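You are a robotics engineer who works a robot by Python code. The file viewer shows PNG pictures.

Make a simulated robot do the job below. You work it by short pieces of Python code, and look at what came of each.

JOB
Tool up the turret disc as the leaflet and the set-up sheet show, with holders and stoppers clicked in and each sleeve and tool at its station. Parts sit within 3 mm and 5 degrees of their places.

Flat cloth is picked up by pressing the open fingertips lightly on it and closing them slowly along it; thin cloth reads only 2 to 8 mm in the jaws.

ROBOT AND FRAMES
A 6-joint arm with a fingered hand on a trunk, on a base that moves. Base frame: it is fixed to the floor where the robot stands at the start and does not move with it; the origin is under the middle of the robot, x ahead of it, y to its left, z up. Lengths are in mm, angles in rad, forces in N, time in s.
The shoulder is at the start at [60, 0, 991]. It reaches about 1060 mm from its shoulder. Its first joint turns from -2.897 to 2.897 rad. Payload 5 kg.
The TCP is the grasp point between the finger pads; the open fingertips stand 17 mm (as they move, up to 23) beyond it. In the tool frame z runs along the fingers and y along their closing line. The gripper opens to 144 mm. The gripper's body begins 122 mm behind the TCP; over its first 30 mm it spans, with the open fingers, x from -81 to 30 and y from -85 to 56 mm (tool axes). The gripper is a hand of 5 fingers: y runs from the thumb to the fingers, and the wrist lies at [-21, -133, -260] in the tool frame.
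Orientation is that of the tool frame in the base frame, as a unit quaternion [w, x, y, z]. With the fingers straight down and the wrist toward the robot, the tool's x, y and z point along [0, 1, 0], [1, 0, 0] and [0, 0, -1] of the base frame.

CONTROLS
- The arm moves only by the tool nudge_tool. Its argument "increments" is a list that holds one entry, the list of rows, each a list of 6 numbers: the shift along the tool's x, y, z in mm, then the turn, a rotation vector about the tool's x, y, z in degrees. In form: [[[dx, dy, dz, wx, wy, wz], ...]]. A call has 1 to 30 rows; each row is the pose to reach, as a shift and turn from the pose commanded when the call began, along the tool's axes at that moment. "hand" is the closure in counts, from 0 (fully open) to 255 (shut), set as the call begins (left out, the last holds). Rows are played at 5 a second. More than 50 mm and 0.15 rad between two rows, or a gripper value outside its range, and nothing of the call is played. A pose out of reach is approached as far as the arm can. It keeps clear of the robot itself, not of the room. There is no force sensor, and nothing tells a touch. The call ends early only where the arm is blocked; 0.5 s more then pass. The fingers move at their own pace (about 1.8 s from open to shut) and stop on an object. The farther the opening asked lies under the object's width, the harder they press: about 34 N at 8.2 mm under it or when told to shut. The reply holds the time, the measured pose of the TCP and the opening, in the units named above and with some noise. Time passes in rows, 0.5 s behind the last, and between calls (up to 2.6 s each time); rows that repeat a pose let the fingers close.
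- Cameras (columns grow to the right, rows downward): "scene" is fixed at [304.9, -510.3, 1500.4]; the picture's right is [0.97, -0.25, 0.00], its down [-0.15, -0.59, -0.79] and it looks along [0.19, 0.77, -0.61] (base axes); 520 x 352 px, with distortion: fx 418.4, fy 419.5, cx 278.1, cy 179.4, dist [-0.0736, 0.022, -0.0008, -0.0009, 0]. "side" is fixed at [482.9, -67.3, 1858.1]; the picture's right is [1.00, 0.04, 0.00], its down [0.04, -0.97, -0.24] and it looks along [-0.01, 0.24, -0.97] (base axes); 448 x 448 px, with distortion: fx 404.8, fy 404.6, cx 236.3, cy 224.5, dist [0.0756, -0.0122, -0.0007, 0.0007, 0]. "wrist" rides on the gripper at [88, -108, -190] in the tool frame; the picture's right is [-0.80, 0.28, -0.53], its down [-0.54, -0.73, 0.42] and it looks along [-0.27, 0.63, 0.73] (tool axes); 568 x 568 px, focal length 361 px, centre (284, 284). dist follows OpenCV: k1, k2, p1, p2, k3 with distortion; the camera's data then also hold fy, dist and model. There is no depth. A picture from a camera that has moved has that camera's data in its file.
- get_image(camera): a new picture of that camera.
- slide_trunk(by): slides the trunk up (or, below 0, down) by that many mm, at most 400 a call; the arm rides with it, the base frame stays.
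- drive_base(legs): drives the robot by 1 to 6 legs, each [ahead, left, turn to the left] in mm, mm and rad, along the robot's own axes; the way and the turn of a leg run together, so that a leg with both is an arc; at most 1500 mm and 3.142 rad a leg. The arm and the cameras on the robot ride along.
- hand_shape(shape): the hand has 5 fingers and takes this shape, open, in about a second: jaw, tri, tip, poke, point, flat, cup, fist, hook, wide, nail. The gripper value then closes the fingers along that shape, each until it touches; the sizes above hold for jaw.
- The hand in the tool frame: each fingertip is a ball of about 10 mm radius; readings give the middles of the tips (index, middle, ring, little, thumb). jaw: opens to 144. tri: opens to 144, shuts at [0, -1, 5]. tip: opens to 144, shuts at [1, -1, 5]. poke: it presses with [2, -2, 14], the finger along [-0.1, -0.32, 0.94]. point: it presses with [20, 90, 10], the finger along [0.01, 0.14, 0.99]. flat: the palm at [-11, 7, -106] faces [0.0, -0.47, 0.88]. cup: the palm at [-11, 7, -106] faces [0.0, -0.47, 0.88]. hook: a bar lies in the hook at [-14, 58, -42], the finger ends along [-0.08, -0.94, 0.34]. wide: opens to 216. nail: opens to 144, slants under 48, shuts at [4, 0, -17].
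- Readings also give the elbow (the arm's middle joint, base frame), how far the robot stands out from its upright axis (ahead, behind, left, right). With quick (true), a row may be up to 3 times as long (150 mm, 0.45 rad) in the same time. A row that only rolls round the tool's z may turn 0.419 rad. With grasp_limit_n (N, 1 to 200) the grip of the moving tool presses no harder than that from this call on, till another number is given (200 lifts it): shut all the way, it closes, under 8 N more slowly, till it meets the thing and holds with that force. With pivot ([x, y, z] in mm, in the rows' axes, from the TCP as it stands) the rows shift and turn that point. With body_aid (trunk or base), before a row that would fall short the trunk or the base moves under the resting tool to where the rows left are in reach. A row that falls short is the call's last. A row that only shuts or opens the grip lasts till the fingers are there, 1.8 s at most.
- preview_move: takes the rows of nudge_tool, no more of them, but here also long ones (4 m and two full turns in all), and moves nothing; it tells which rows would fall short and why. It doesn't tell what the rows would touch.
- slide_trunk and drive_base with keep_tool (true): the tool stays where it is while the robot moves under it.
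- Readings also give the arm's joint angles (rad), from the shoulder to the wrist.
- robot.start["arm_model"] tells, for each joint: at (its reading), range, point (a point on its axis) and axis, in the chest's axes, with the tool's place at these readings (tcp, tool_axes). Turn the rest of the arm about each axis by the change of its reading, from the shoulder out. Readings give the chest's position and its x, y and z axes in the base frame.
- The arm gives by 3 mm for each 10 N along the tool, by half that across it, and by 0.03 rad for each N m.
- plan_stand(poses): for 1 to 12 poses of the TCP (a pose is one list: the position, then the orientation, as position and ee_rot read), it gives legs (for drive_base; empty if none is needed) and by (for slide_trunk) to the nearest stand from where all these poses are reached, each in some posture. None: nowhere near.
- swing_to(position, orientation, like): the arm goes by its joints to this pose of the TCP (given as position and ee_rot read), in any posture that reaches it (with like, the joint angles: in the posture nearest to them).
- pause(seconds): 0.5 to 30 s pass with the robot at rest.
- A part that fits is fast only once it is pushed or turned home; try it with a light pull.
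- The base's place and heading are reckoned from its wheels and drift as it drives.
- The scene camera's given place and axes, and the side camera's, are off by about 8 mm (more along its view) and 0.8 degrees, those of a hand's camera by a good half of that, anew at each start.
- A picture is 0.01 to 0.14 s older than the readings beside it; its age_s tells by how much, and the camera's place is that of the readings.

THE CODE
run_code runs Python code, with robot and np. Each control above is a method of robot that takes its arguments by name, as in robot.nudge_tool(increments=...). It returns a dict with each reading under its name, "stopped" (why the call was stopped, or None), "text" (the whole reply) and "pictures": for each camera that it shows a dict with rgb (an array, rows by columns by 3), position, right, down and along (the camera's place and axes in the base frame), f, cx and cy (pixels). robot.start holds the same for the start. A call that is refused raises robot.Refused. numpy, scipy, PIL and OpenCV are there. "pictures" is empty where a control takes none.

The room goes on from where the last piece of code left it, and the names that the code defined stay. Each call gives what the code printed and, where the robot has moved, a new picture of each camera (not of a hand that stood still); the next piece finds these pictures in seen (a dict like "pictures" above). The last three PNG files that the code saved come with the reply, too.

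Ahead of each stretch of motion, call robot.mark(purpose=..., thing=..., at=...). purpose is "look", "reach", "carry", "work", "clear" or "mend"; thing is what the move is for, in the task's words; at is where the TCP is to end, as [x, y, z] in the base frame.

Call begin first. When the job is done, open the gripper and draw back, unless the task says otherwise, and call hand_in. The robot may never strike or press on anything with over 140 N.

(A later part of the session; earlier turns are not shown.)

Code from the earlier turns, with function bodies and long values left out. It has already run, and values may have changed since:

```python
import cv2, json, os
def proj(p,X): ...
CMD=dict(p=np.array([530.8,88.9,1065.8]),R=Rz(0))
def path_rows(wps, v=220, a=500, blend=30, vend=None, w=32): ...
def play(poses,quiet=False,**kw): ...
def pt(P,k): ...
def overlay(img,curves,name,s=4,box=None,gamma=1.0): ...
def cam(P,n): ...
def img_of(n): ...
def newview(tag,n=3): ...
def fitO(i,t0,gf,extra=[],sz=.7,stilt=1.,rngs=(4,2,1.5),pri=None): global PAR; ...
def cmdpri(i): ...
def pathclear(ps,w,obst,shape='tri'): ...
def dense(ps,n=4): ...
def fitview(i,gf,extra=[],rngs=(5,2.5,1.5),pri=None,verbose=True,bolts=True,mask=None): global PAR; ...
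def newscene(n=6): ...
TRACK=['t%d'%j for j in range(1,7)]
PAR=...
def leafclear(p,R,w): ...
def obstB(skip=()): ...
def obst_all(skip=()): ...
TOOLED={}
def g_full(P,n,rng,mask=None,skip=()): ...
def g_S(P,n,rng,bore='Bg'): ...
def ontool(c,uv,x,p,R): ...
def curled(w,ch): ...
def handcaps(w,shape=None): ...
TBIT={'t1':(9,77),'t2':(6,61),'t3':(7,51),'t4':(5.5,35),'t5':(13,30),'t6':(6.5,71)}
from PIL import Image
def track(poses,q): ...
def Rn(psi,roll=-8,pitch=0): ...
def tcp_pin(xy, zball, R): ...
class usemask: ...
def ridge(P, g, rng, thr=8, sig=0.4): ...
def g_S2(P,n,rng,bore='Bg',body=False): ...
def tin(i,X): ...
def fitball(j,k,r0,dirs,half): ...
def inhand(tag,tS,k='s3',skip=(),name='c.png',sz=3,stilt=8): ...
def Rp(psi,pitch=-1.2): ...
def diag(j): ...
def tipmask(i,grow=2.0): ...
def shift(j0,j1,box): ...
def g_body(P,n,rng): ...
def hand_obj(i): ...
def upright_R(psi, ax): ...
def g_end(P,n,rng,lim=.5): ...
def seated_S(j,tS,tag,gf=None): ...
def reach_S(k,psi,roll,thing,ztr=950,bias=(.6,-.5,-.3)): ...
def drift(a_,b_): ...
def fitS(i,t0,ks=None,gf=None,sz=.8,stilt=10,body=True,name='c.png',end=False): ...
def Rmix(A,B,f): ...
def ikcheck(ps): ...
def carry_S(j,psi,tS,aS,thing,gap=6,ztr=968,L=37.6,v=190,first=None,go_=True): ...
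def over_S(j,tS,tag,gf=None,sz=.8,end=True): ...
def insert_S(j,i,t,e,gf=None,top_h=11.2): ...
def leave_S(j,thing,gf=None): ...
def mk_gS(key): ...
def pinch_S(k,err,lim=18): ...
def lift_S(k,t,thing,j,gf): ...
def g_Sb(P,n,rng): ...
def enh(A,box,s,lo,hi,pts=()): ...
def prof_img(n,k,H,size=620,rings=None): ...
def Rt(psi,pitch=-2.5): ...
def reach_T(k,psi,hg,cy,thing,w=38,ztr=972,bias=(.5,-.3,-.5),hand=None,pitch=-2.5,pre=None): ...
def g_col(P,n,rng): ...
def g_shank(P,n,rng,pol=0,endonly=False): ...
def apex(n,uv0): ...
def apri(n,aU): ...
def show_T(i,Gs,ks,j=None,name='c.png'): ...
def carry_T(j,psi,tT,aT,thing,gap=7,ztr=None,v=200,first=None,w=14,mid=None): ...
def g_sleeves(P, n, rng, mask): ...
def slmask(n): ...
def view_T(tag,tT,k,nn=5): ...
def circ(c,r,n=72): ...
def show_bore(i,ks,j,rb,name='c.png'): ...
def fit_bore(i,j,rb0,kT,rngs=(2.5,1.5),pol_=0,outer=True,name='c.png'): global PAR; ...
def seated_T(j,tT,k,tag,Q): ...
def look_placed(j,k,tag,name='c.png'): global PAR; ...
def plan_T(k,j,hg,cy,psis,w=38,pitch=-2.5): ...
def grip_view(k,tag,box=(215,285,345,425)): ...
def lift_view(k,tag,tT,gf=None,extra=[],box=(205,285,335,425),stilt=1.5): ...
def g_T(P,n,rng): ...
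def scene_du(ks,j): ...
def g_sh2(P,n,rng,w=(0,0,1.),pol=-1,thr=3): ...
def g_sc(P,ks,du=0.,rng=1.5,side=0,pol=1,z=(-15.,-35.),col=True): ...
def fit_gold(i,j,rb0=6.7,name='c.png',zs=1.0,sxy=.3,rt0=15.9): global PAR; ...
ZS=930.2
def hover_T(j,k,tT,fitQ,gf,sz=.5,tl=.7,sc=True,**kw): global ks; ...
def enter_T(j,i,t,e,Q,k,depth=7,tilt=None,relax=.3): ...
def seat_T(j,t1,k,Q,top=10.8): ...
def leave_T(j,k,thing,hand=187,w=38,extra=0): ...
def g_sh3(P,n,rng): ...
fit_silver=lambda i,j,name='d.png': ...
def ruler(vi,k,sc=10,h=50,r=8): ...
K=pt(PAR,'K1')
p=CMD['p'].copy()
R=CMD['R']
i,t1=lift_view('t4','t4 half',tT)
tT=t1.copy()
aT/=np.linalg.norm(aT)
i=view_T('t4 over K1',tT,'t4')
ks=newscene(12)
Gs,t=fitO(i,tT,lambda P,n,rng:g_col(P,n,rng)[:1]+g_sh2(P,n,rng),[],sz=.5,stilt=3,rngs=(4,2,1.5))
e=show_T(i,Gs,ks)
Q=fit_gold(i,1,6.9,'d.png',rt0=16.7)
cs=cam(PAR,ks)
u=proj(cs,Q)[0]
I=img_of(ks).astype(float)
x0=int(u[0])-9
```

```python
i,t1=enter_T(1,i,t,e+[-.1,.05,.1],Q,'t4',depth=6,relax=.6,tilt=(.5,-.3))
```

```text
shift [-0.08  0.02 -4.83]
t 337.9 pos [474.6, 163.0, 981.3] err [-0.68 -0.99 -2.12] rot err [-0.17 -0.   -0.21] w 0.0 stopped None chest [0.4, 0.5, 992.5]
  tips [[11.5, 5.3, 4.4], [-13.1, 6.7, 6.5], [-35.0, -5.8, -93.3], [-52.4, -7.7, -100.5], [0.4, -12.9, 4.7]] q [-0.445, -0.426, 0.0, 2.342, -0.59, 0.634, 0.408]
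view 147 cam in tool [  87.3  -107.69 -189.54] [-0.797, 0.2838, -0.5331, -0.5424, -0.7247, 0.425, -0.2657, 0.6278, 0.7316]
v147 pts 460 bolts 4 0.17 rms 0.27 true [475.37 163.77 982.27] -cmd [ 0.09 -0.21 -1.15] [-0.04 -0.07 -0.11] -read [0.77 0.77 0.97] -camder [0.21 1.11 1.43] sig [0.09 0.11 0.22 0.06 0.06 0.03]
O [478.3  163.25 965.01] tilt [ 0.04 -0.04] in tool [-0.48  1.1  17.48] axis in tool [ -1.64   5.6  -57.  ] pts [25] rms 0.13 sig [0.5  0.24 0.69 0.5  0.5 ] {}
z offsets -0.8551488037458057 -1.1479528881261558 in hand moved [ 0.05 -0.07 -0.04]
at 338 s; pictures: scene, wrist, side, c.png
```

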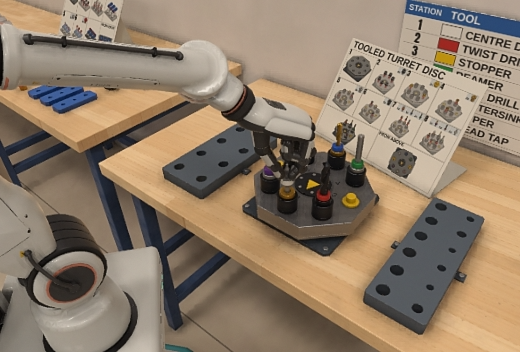

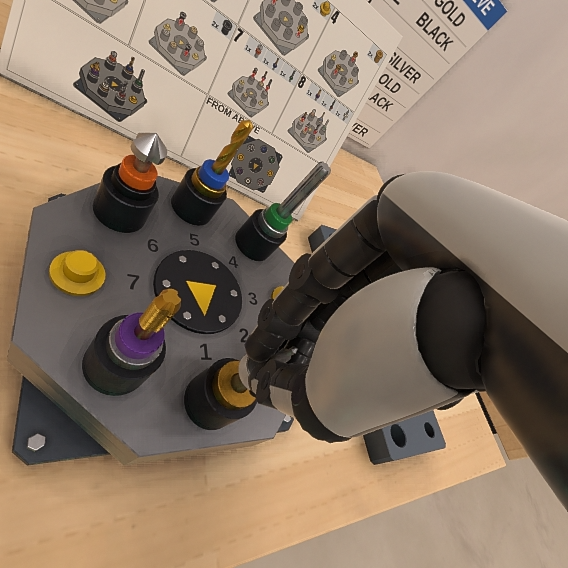

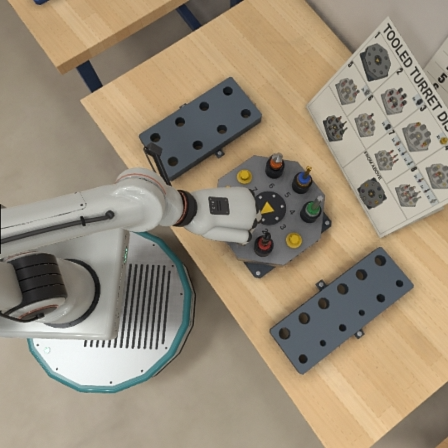

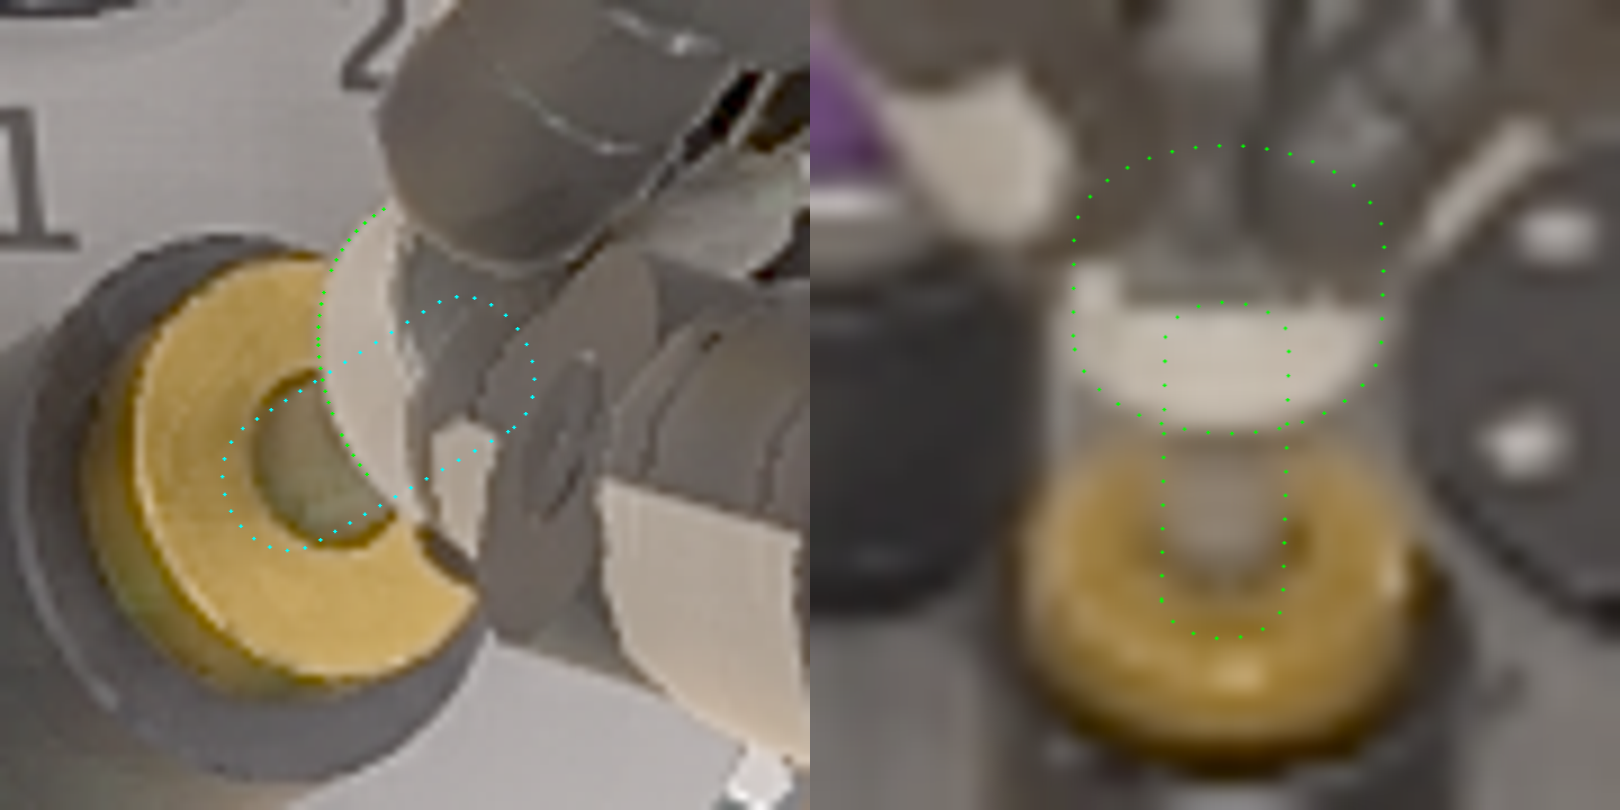

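```python
ob=obst_all(); o={q:x for q,x in ob.items() if q not in ('sl1','K1')}
cl=[pathclear([(CMD['p']-[0,0,z],CMD['R']) for z in (0,8,16,25)],w_,o) for w_ in (0,28,38)]; print(cl); assert cl[0][0]>6
i,t2=seat_T(1,t1,'t4',Q,top=11.0)
```

```text
[(14.2, 'bit2'), (14.2, 'bit2'), (14.2, 'bit2')]
[ -0.07  -0.21 -24.01]
t 339.1 pos [474.7, 163.6, 960.4] err [-0.51 -0.18  0.99] rot err [-0.01  0.01 -0.2 ] w 0.0 stopped None chest [0.4, 0.4, 992.5]
  tips [[11.5, 5.3, 4.4], [-13.1, 6.7, 6.5], [-35.0, -5.8, -93.3], [-52.4, -7.7, -100.5], [0.4, -12.9, 4.7]] q [-0.443, -0.405, 0.0, 2.386, -0.618, 0.564, 0.48]
view 148 cam in tool [  87.43 -108.26 -187.95] [-0.7951, 0.2836, -0.5361, -0.544, -0.7242, 0.4238, -0.268, 0.6286, 0.7301]
v148 pts 480 bolts 4 0.19 rms 0.27 true [475.58 163.36 959.44] -cmd [ 0.37 -0.42  0.03] [-0.09 -0.06 -0.11] -read [ 0.88 -0.24 -0.96] -camder [0.49 0.64 0.7 ] sig [0.07 0.07 0.19 0.04 0.06 0.03]
O [478.3  163.05 942.5 ] tilt [-0.45 -0.46] in tool [-0.23  0.96 17.13] axis in tool [ -1.14   5.24 -57.05] pts [27, 7] rms 0.33 sig [0.37 0.24 0.59 0.93 1.1 ] {}
z off 0.02799885454987816 in hand moved [ 0.25 -0.14 -0.35] collar top over sleeve [ 0.1   0.1  12.95]
at 339 s; pictures: scene, wrist, side, c.png
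```

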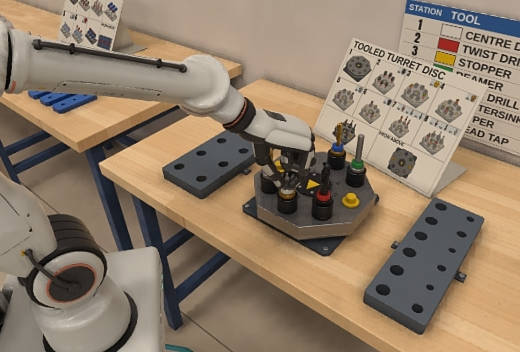

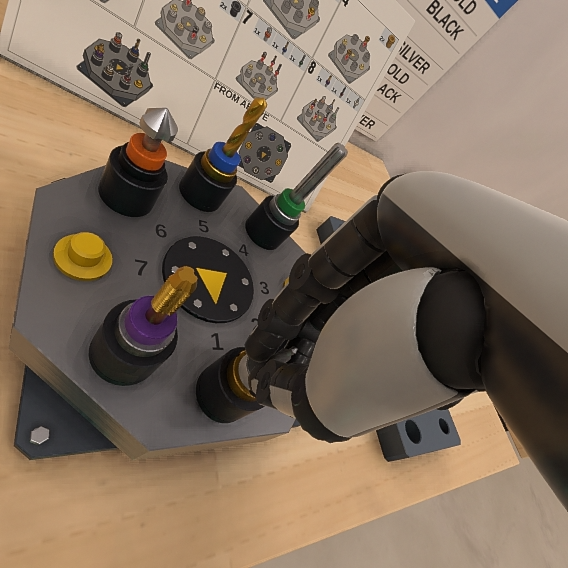

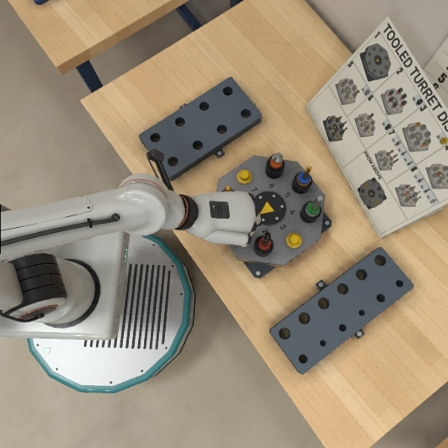

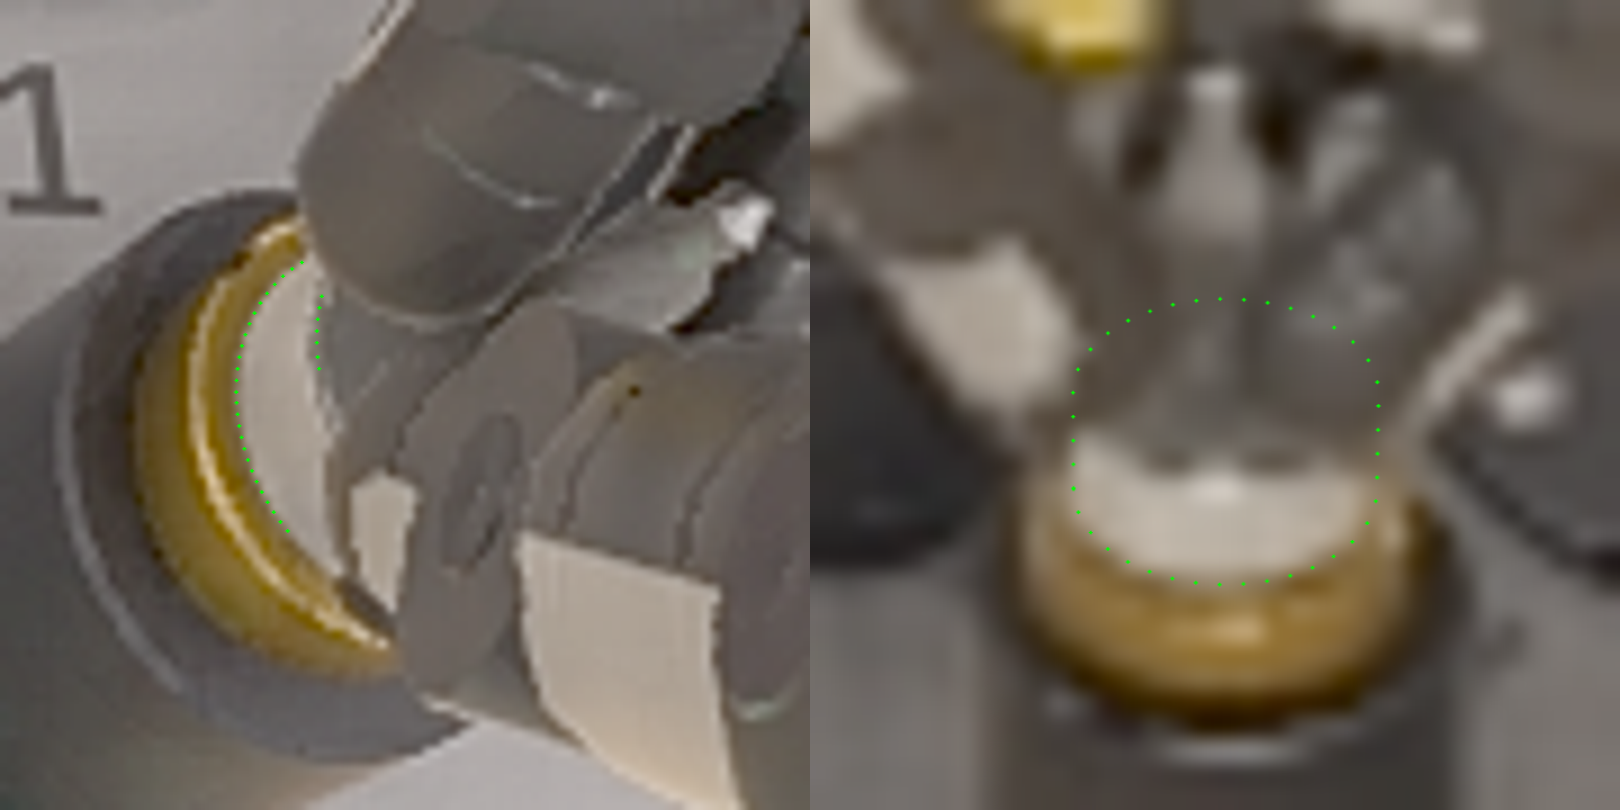

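```python
r=leave_T(1,'t4','centre drill (white collar)',extra=55)
p=CMD['p'].copy(); R=CMD['R']; e_=np.array([435.,175.,1150.]); R2=Rt(-5,-4)
ps=path_rows([(p+[0,0,35],R),(e_,R2)],v=170); ob=obst_all(); print(pathclear(dense(ps),120,ob),ikcheck(ps))
assert pathclear(dense(ps[1:]),120,ob)[0]>8 and ikcheck(ps)[0][0]>15
robot.mark(purpose='clear',thing='turret disc',at=[float(x) for x in e_])
r=play(ps,hand=60)
```

```text
clear (14.2, 'sl1') own (12.9, 'b')
t 341.6 pos [476.4, 164.1, 1059.6] err [ 1.19  0.32 -0.4 ] rot err [ 0.   -0.15 -0.2 ] w 38.1 stopped None chest [0.3, 0.4, 992.5]
  tips [[12.6, 29.4, 5.5], [-12.0, 29.1, 5.8], [-34.9, -10.8, -78.6], [-51.6, -11.7, -87.6], [0.1, -31.3, 4.0]] q [-0.445, -0.463, 0.0, 2.178, -0.55, 0.852, 0.223]
(40.5, 'bit2') ((52.5, [-0.44, -0.46, 0.0, 2.15, -0.55, 0.88, 0.2]), 0.12)
t 343.1 pos [435.9, 173.6, 1149.1] err [ 0.9 -1.4 -0.9] rot err [-0.16 -0.21 -0.03] w 110.5 stopped None chest [0.2, 0.5, 992.5]
  tips [[11.7, 63.5, 5.2], [-11.5, 63.9, 6.4], [-34.9, -10.8, -78.6], [-51.6, -11.7, -87.6], [0.3, -65.8, 3.8]] q [-0.644, -0.478, 0.0, 1.963, -0.887, 1.339, 0.449]
at 343 s; pictures: scene, wrist, side
```

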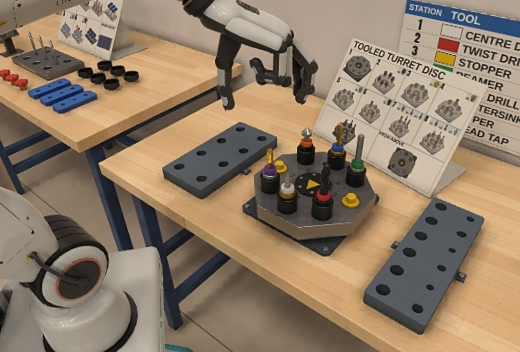

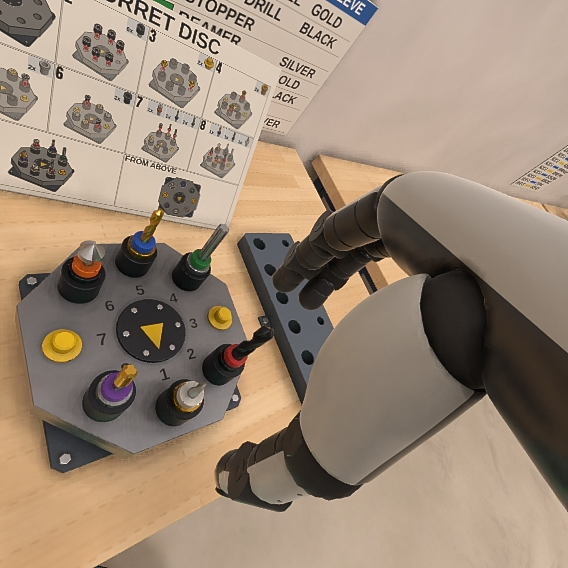

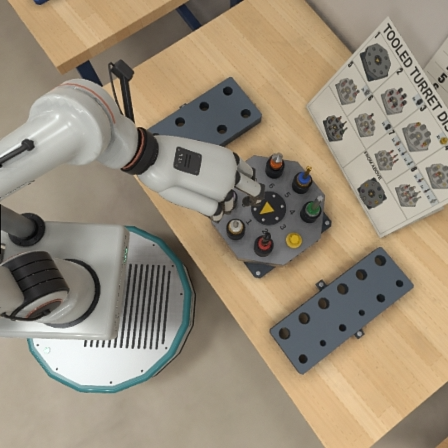

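```python
i=newview('final',8); n='v%d'%i; m=slmask(n); fitview(i,lambda P,n,rng:g_full(P,n,rng,m),pri=cmdpri(i),mask=m); ks=newscene(12)
def model_lines(v):
    c=cam(PAR,v); L=[]
    for j,k in TOOLED.items():
        K=pt(PAR,'K%d'%j); top=np.r_[K[:2],942.]
        L+=[(proj(c,circ(top,13.3,40)),(0,255,0)),(proj(c,np.array([top+[0,0,z] for z in np.linspace(0,TBIT[k][1],12)])),(255,0,0)),(proj(c,circ(np.r_[K[:2],ZS],16.7,40)),(0,255,255))]
    for k in ('Z3','Z7'): L.append((proj(c,circ(pt(PAR,k),10.5,30)),(255,0,0)))
    return L
Image.fromarray(overlay(img_of(n),model_lines(n),None,5,(10,195,290,465),.6)).save('c.png')
Image.fromarray(overlay(img_of(ks),model_lines(ks),None,10,(245,112,385,232),.6)).save('d.png')
a=overlay(img_of('v127'),[],None,6,(110,195,230,280),.5); b=overlay(img_of(ks),[],None,6,(390,0,520,85),.6); c_=overlay(img_of(n),[],None,4,(170,0,390,127),.6)
Image.fromarray(np.vstack([np.hstack([a,b]),cv2.copyMakeBorder(np.hstack([c_,overlay(img_of('v136'),[],None,4,(0,60,150,187),.6)]),0,0,0,20,cv2.BORDER_CONSTANT)])).save('e.png')
```

```text
view 149 cam in tool [  89.13 -109.08 -190.67] [-0.7959, 0.2843, -0.5345, -0.5435, -0.7246, 0.4238, -0.2668, 0.6279, 0.7312]
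v149 pts 471 bolts 6 0.27 rms 0.29 true [ 434.26  175.6  1150.33] -cmd [-0.74  0.6   0.33] [-0.23 -0.22 -0.05] -read [-1.64  2.    1.23] -camder [-0.76  0.8   0.54] sig [0.25 0.28 0.31 0.06 0.06 0.03]
at 343 s; pictures: c.png, d.png, e.png
```

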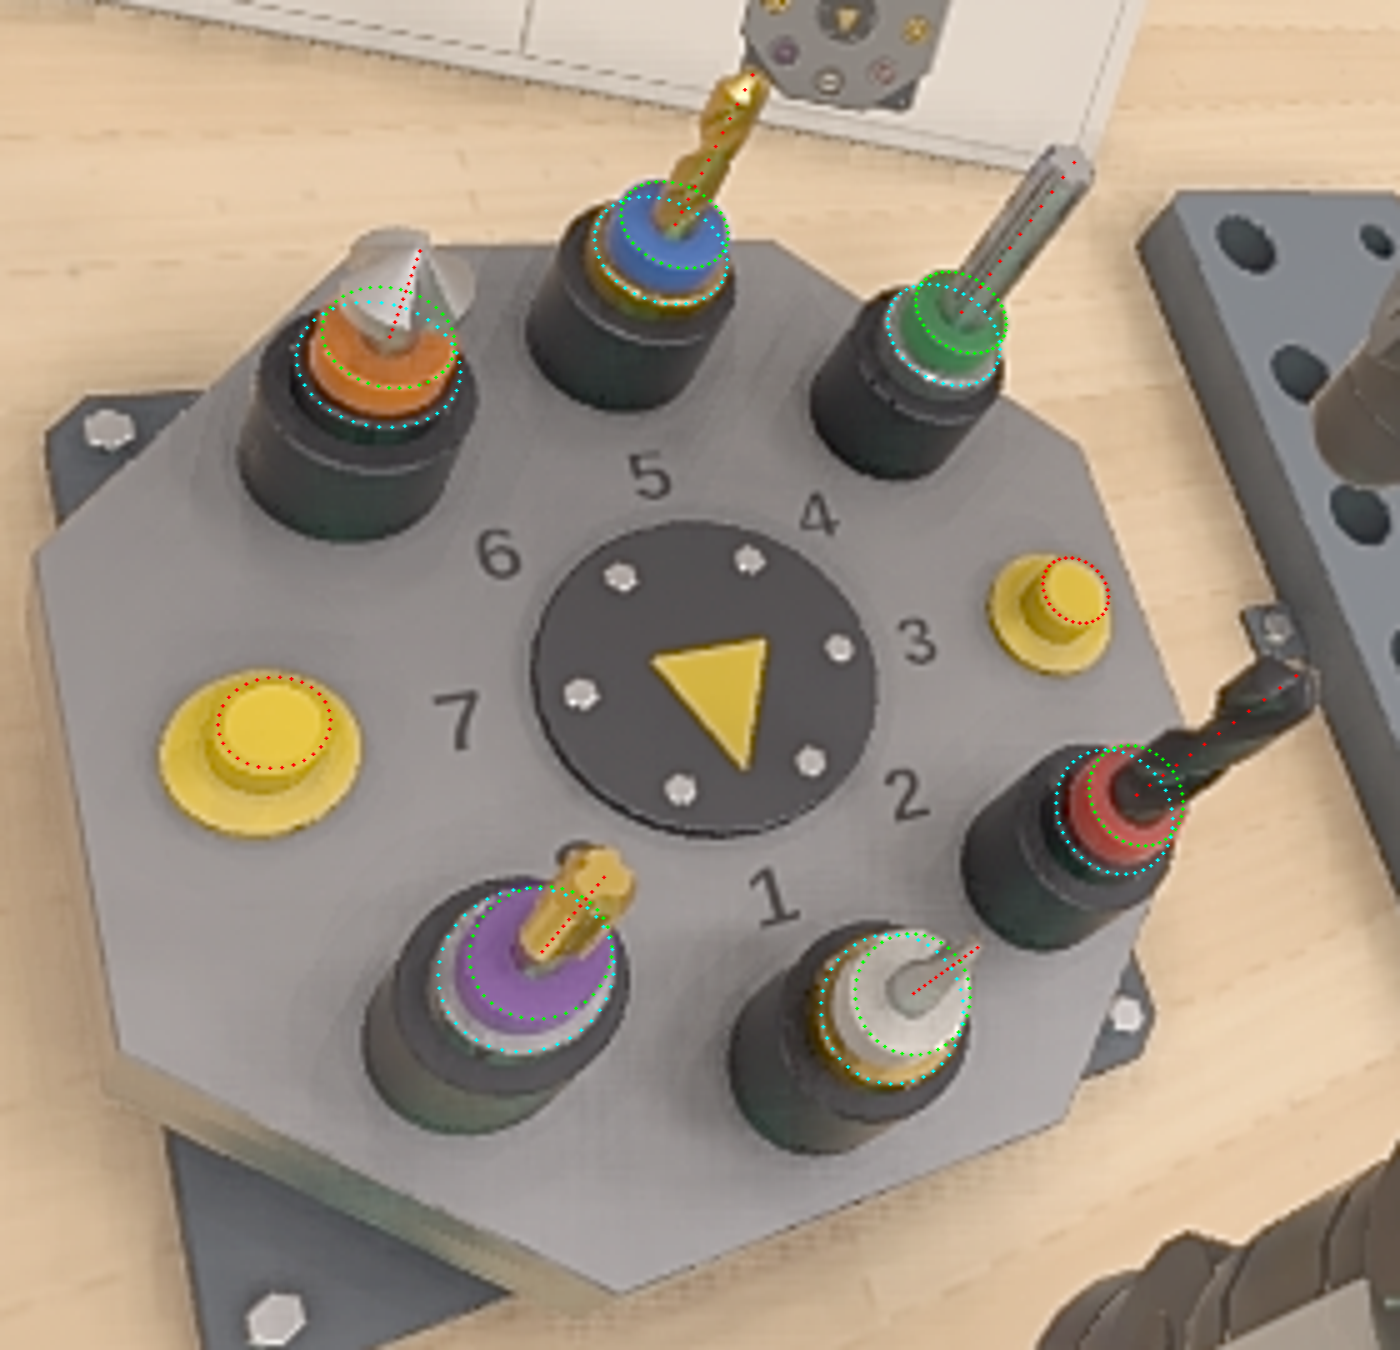

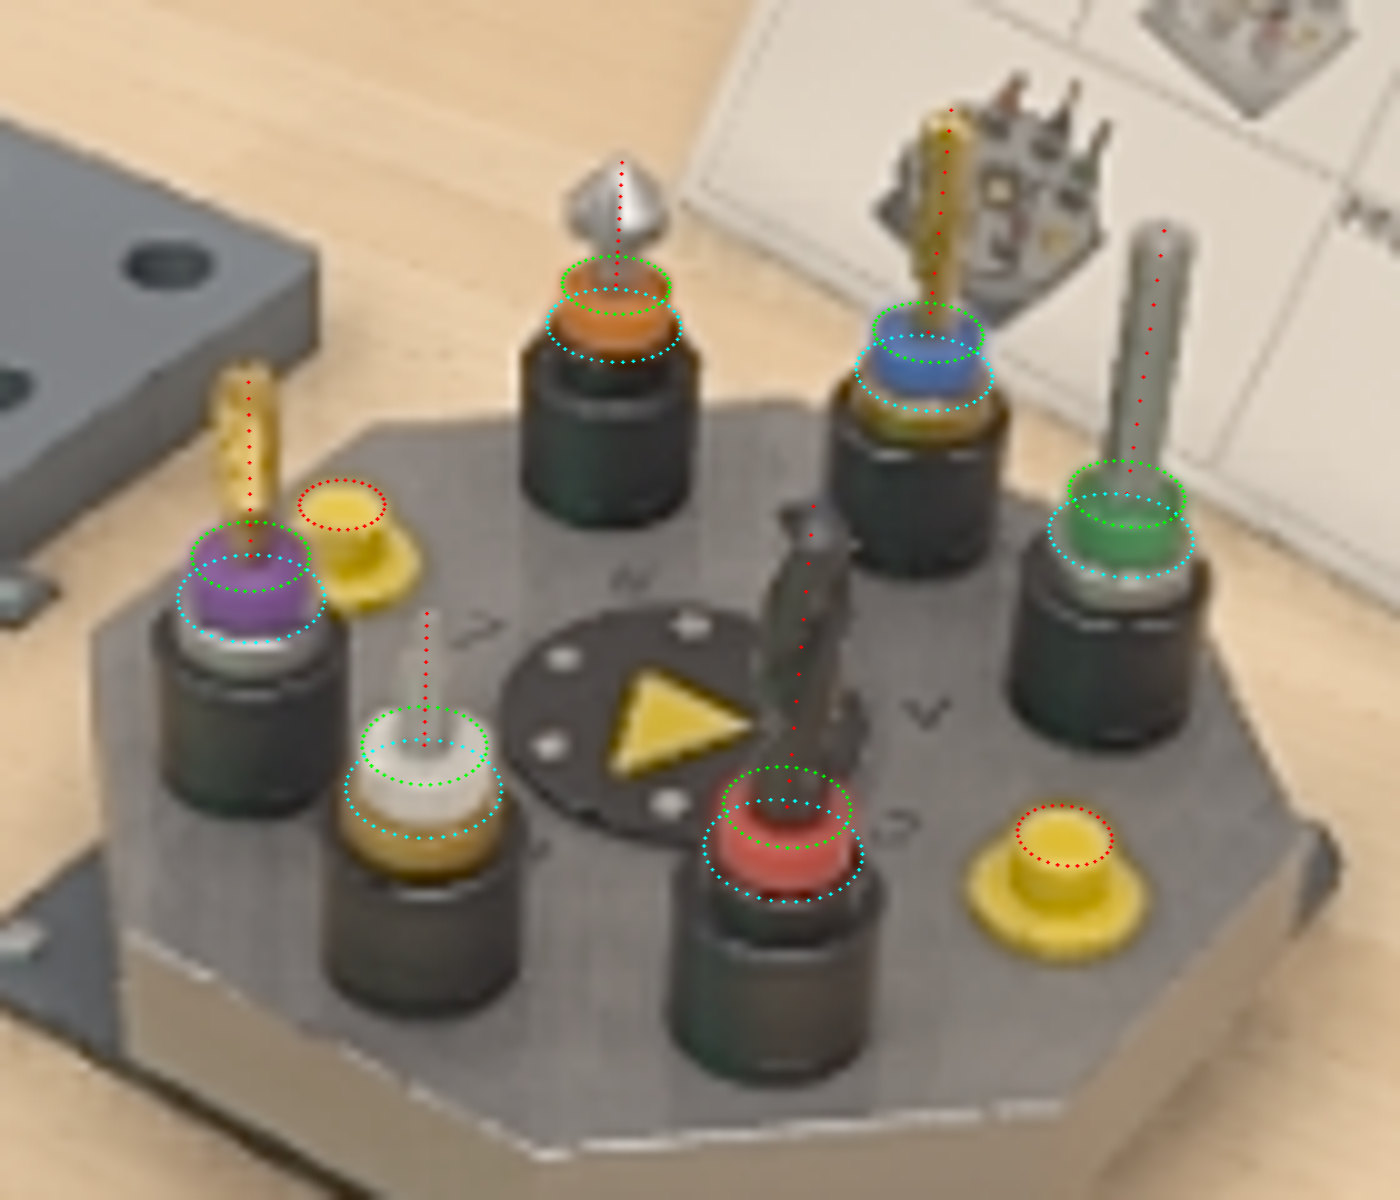

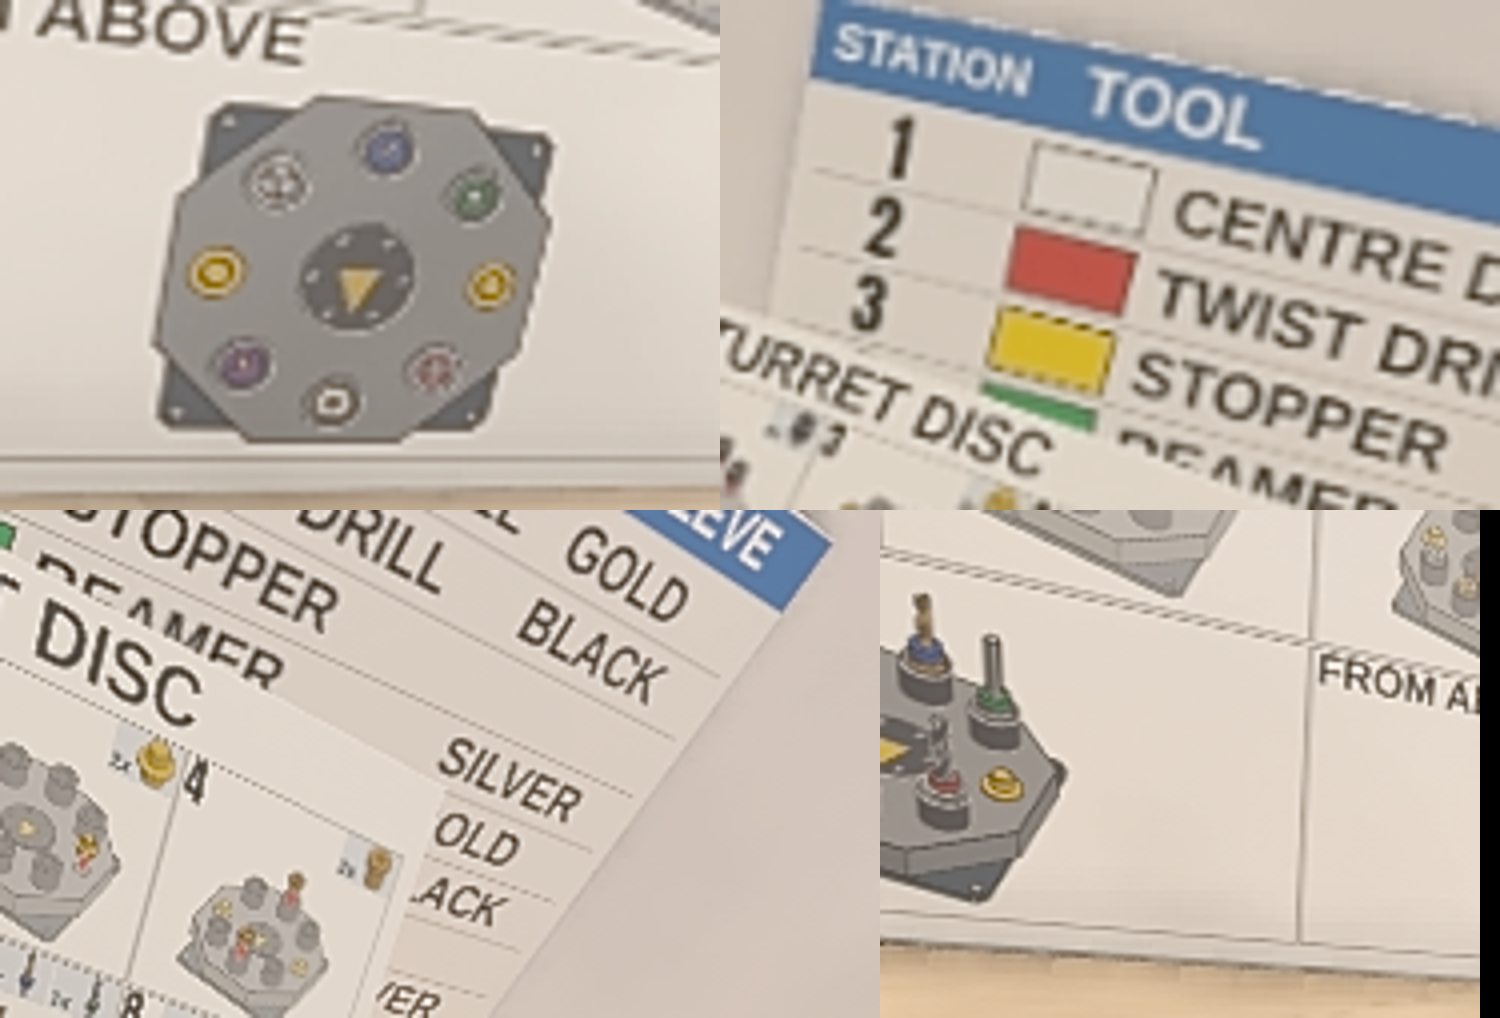

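Request:
hand_in()

```text
Handed in.
```

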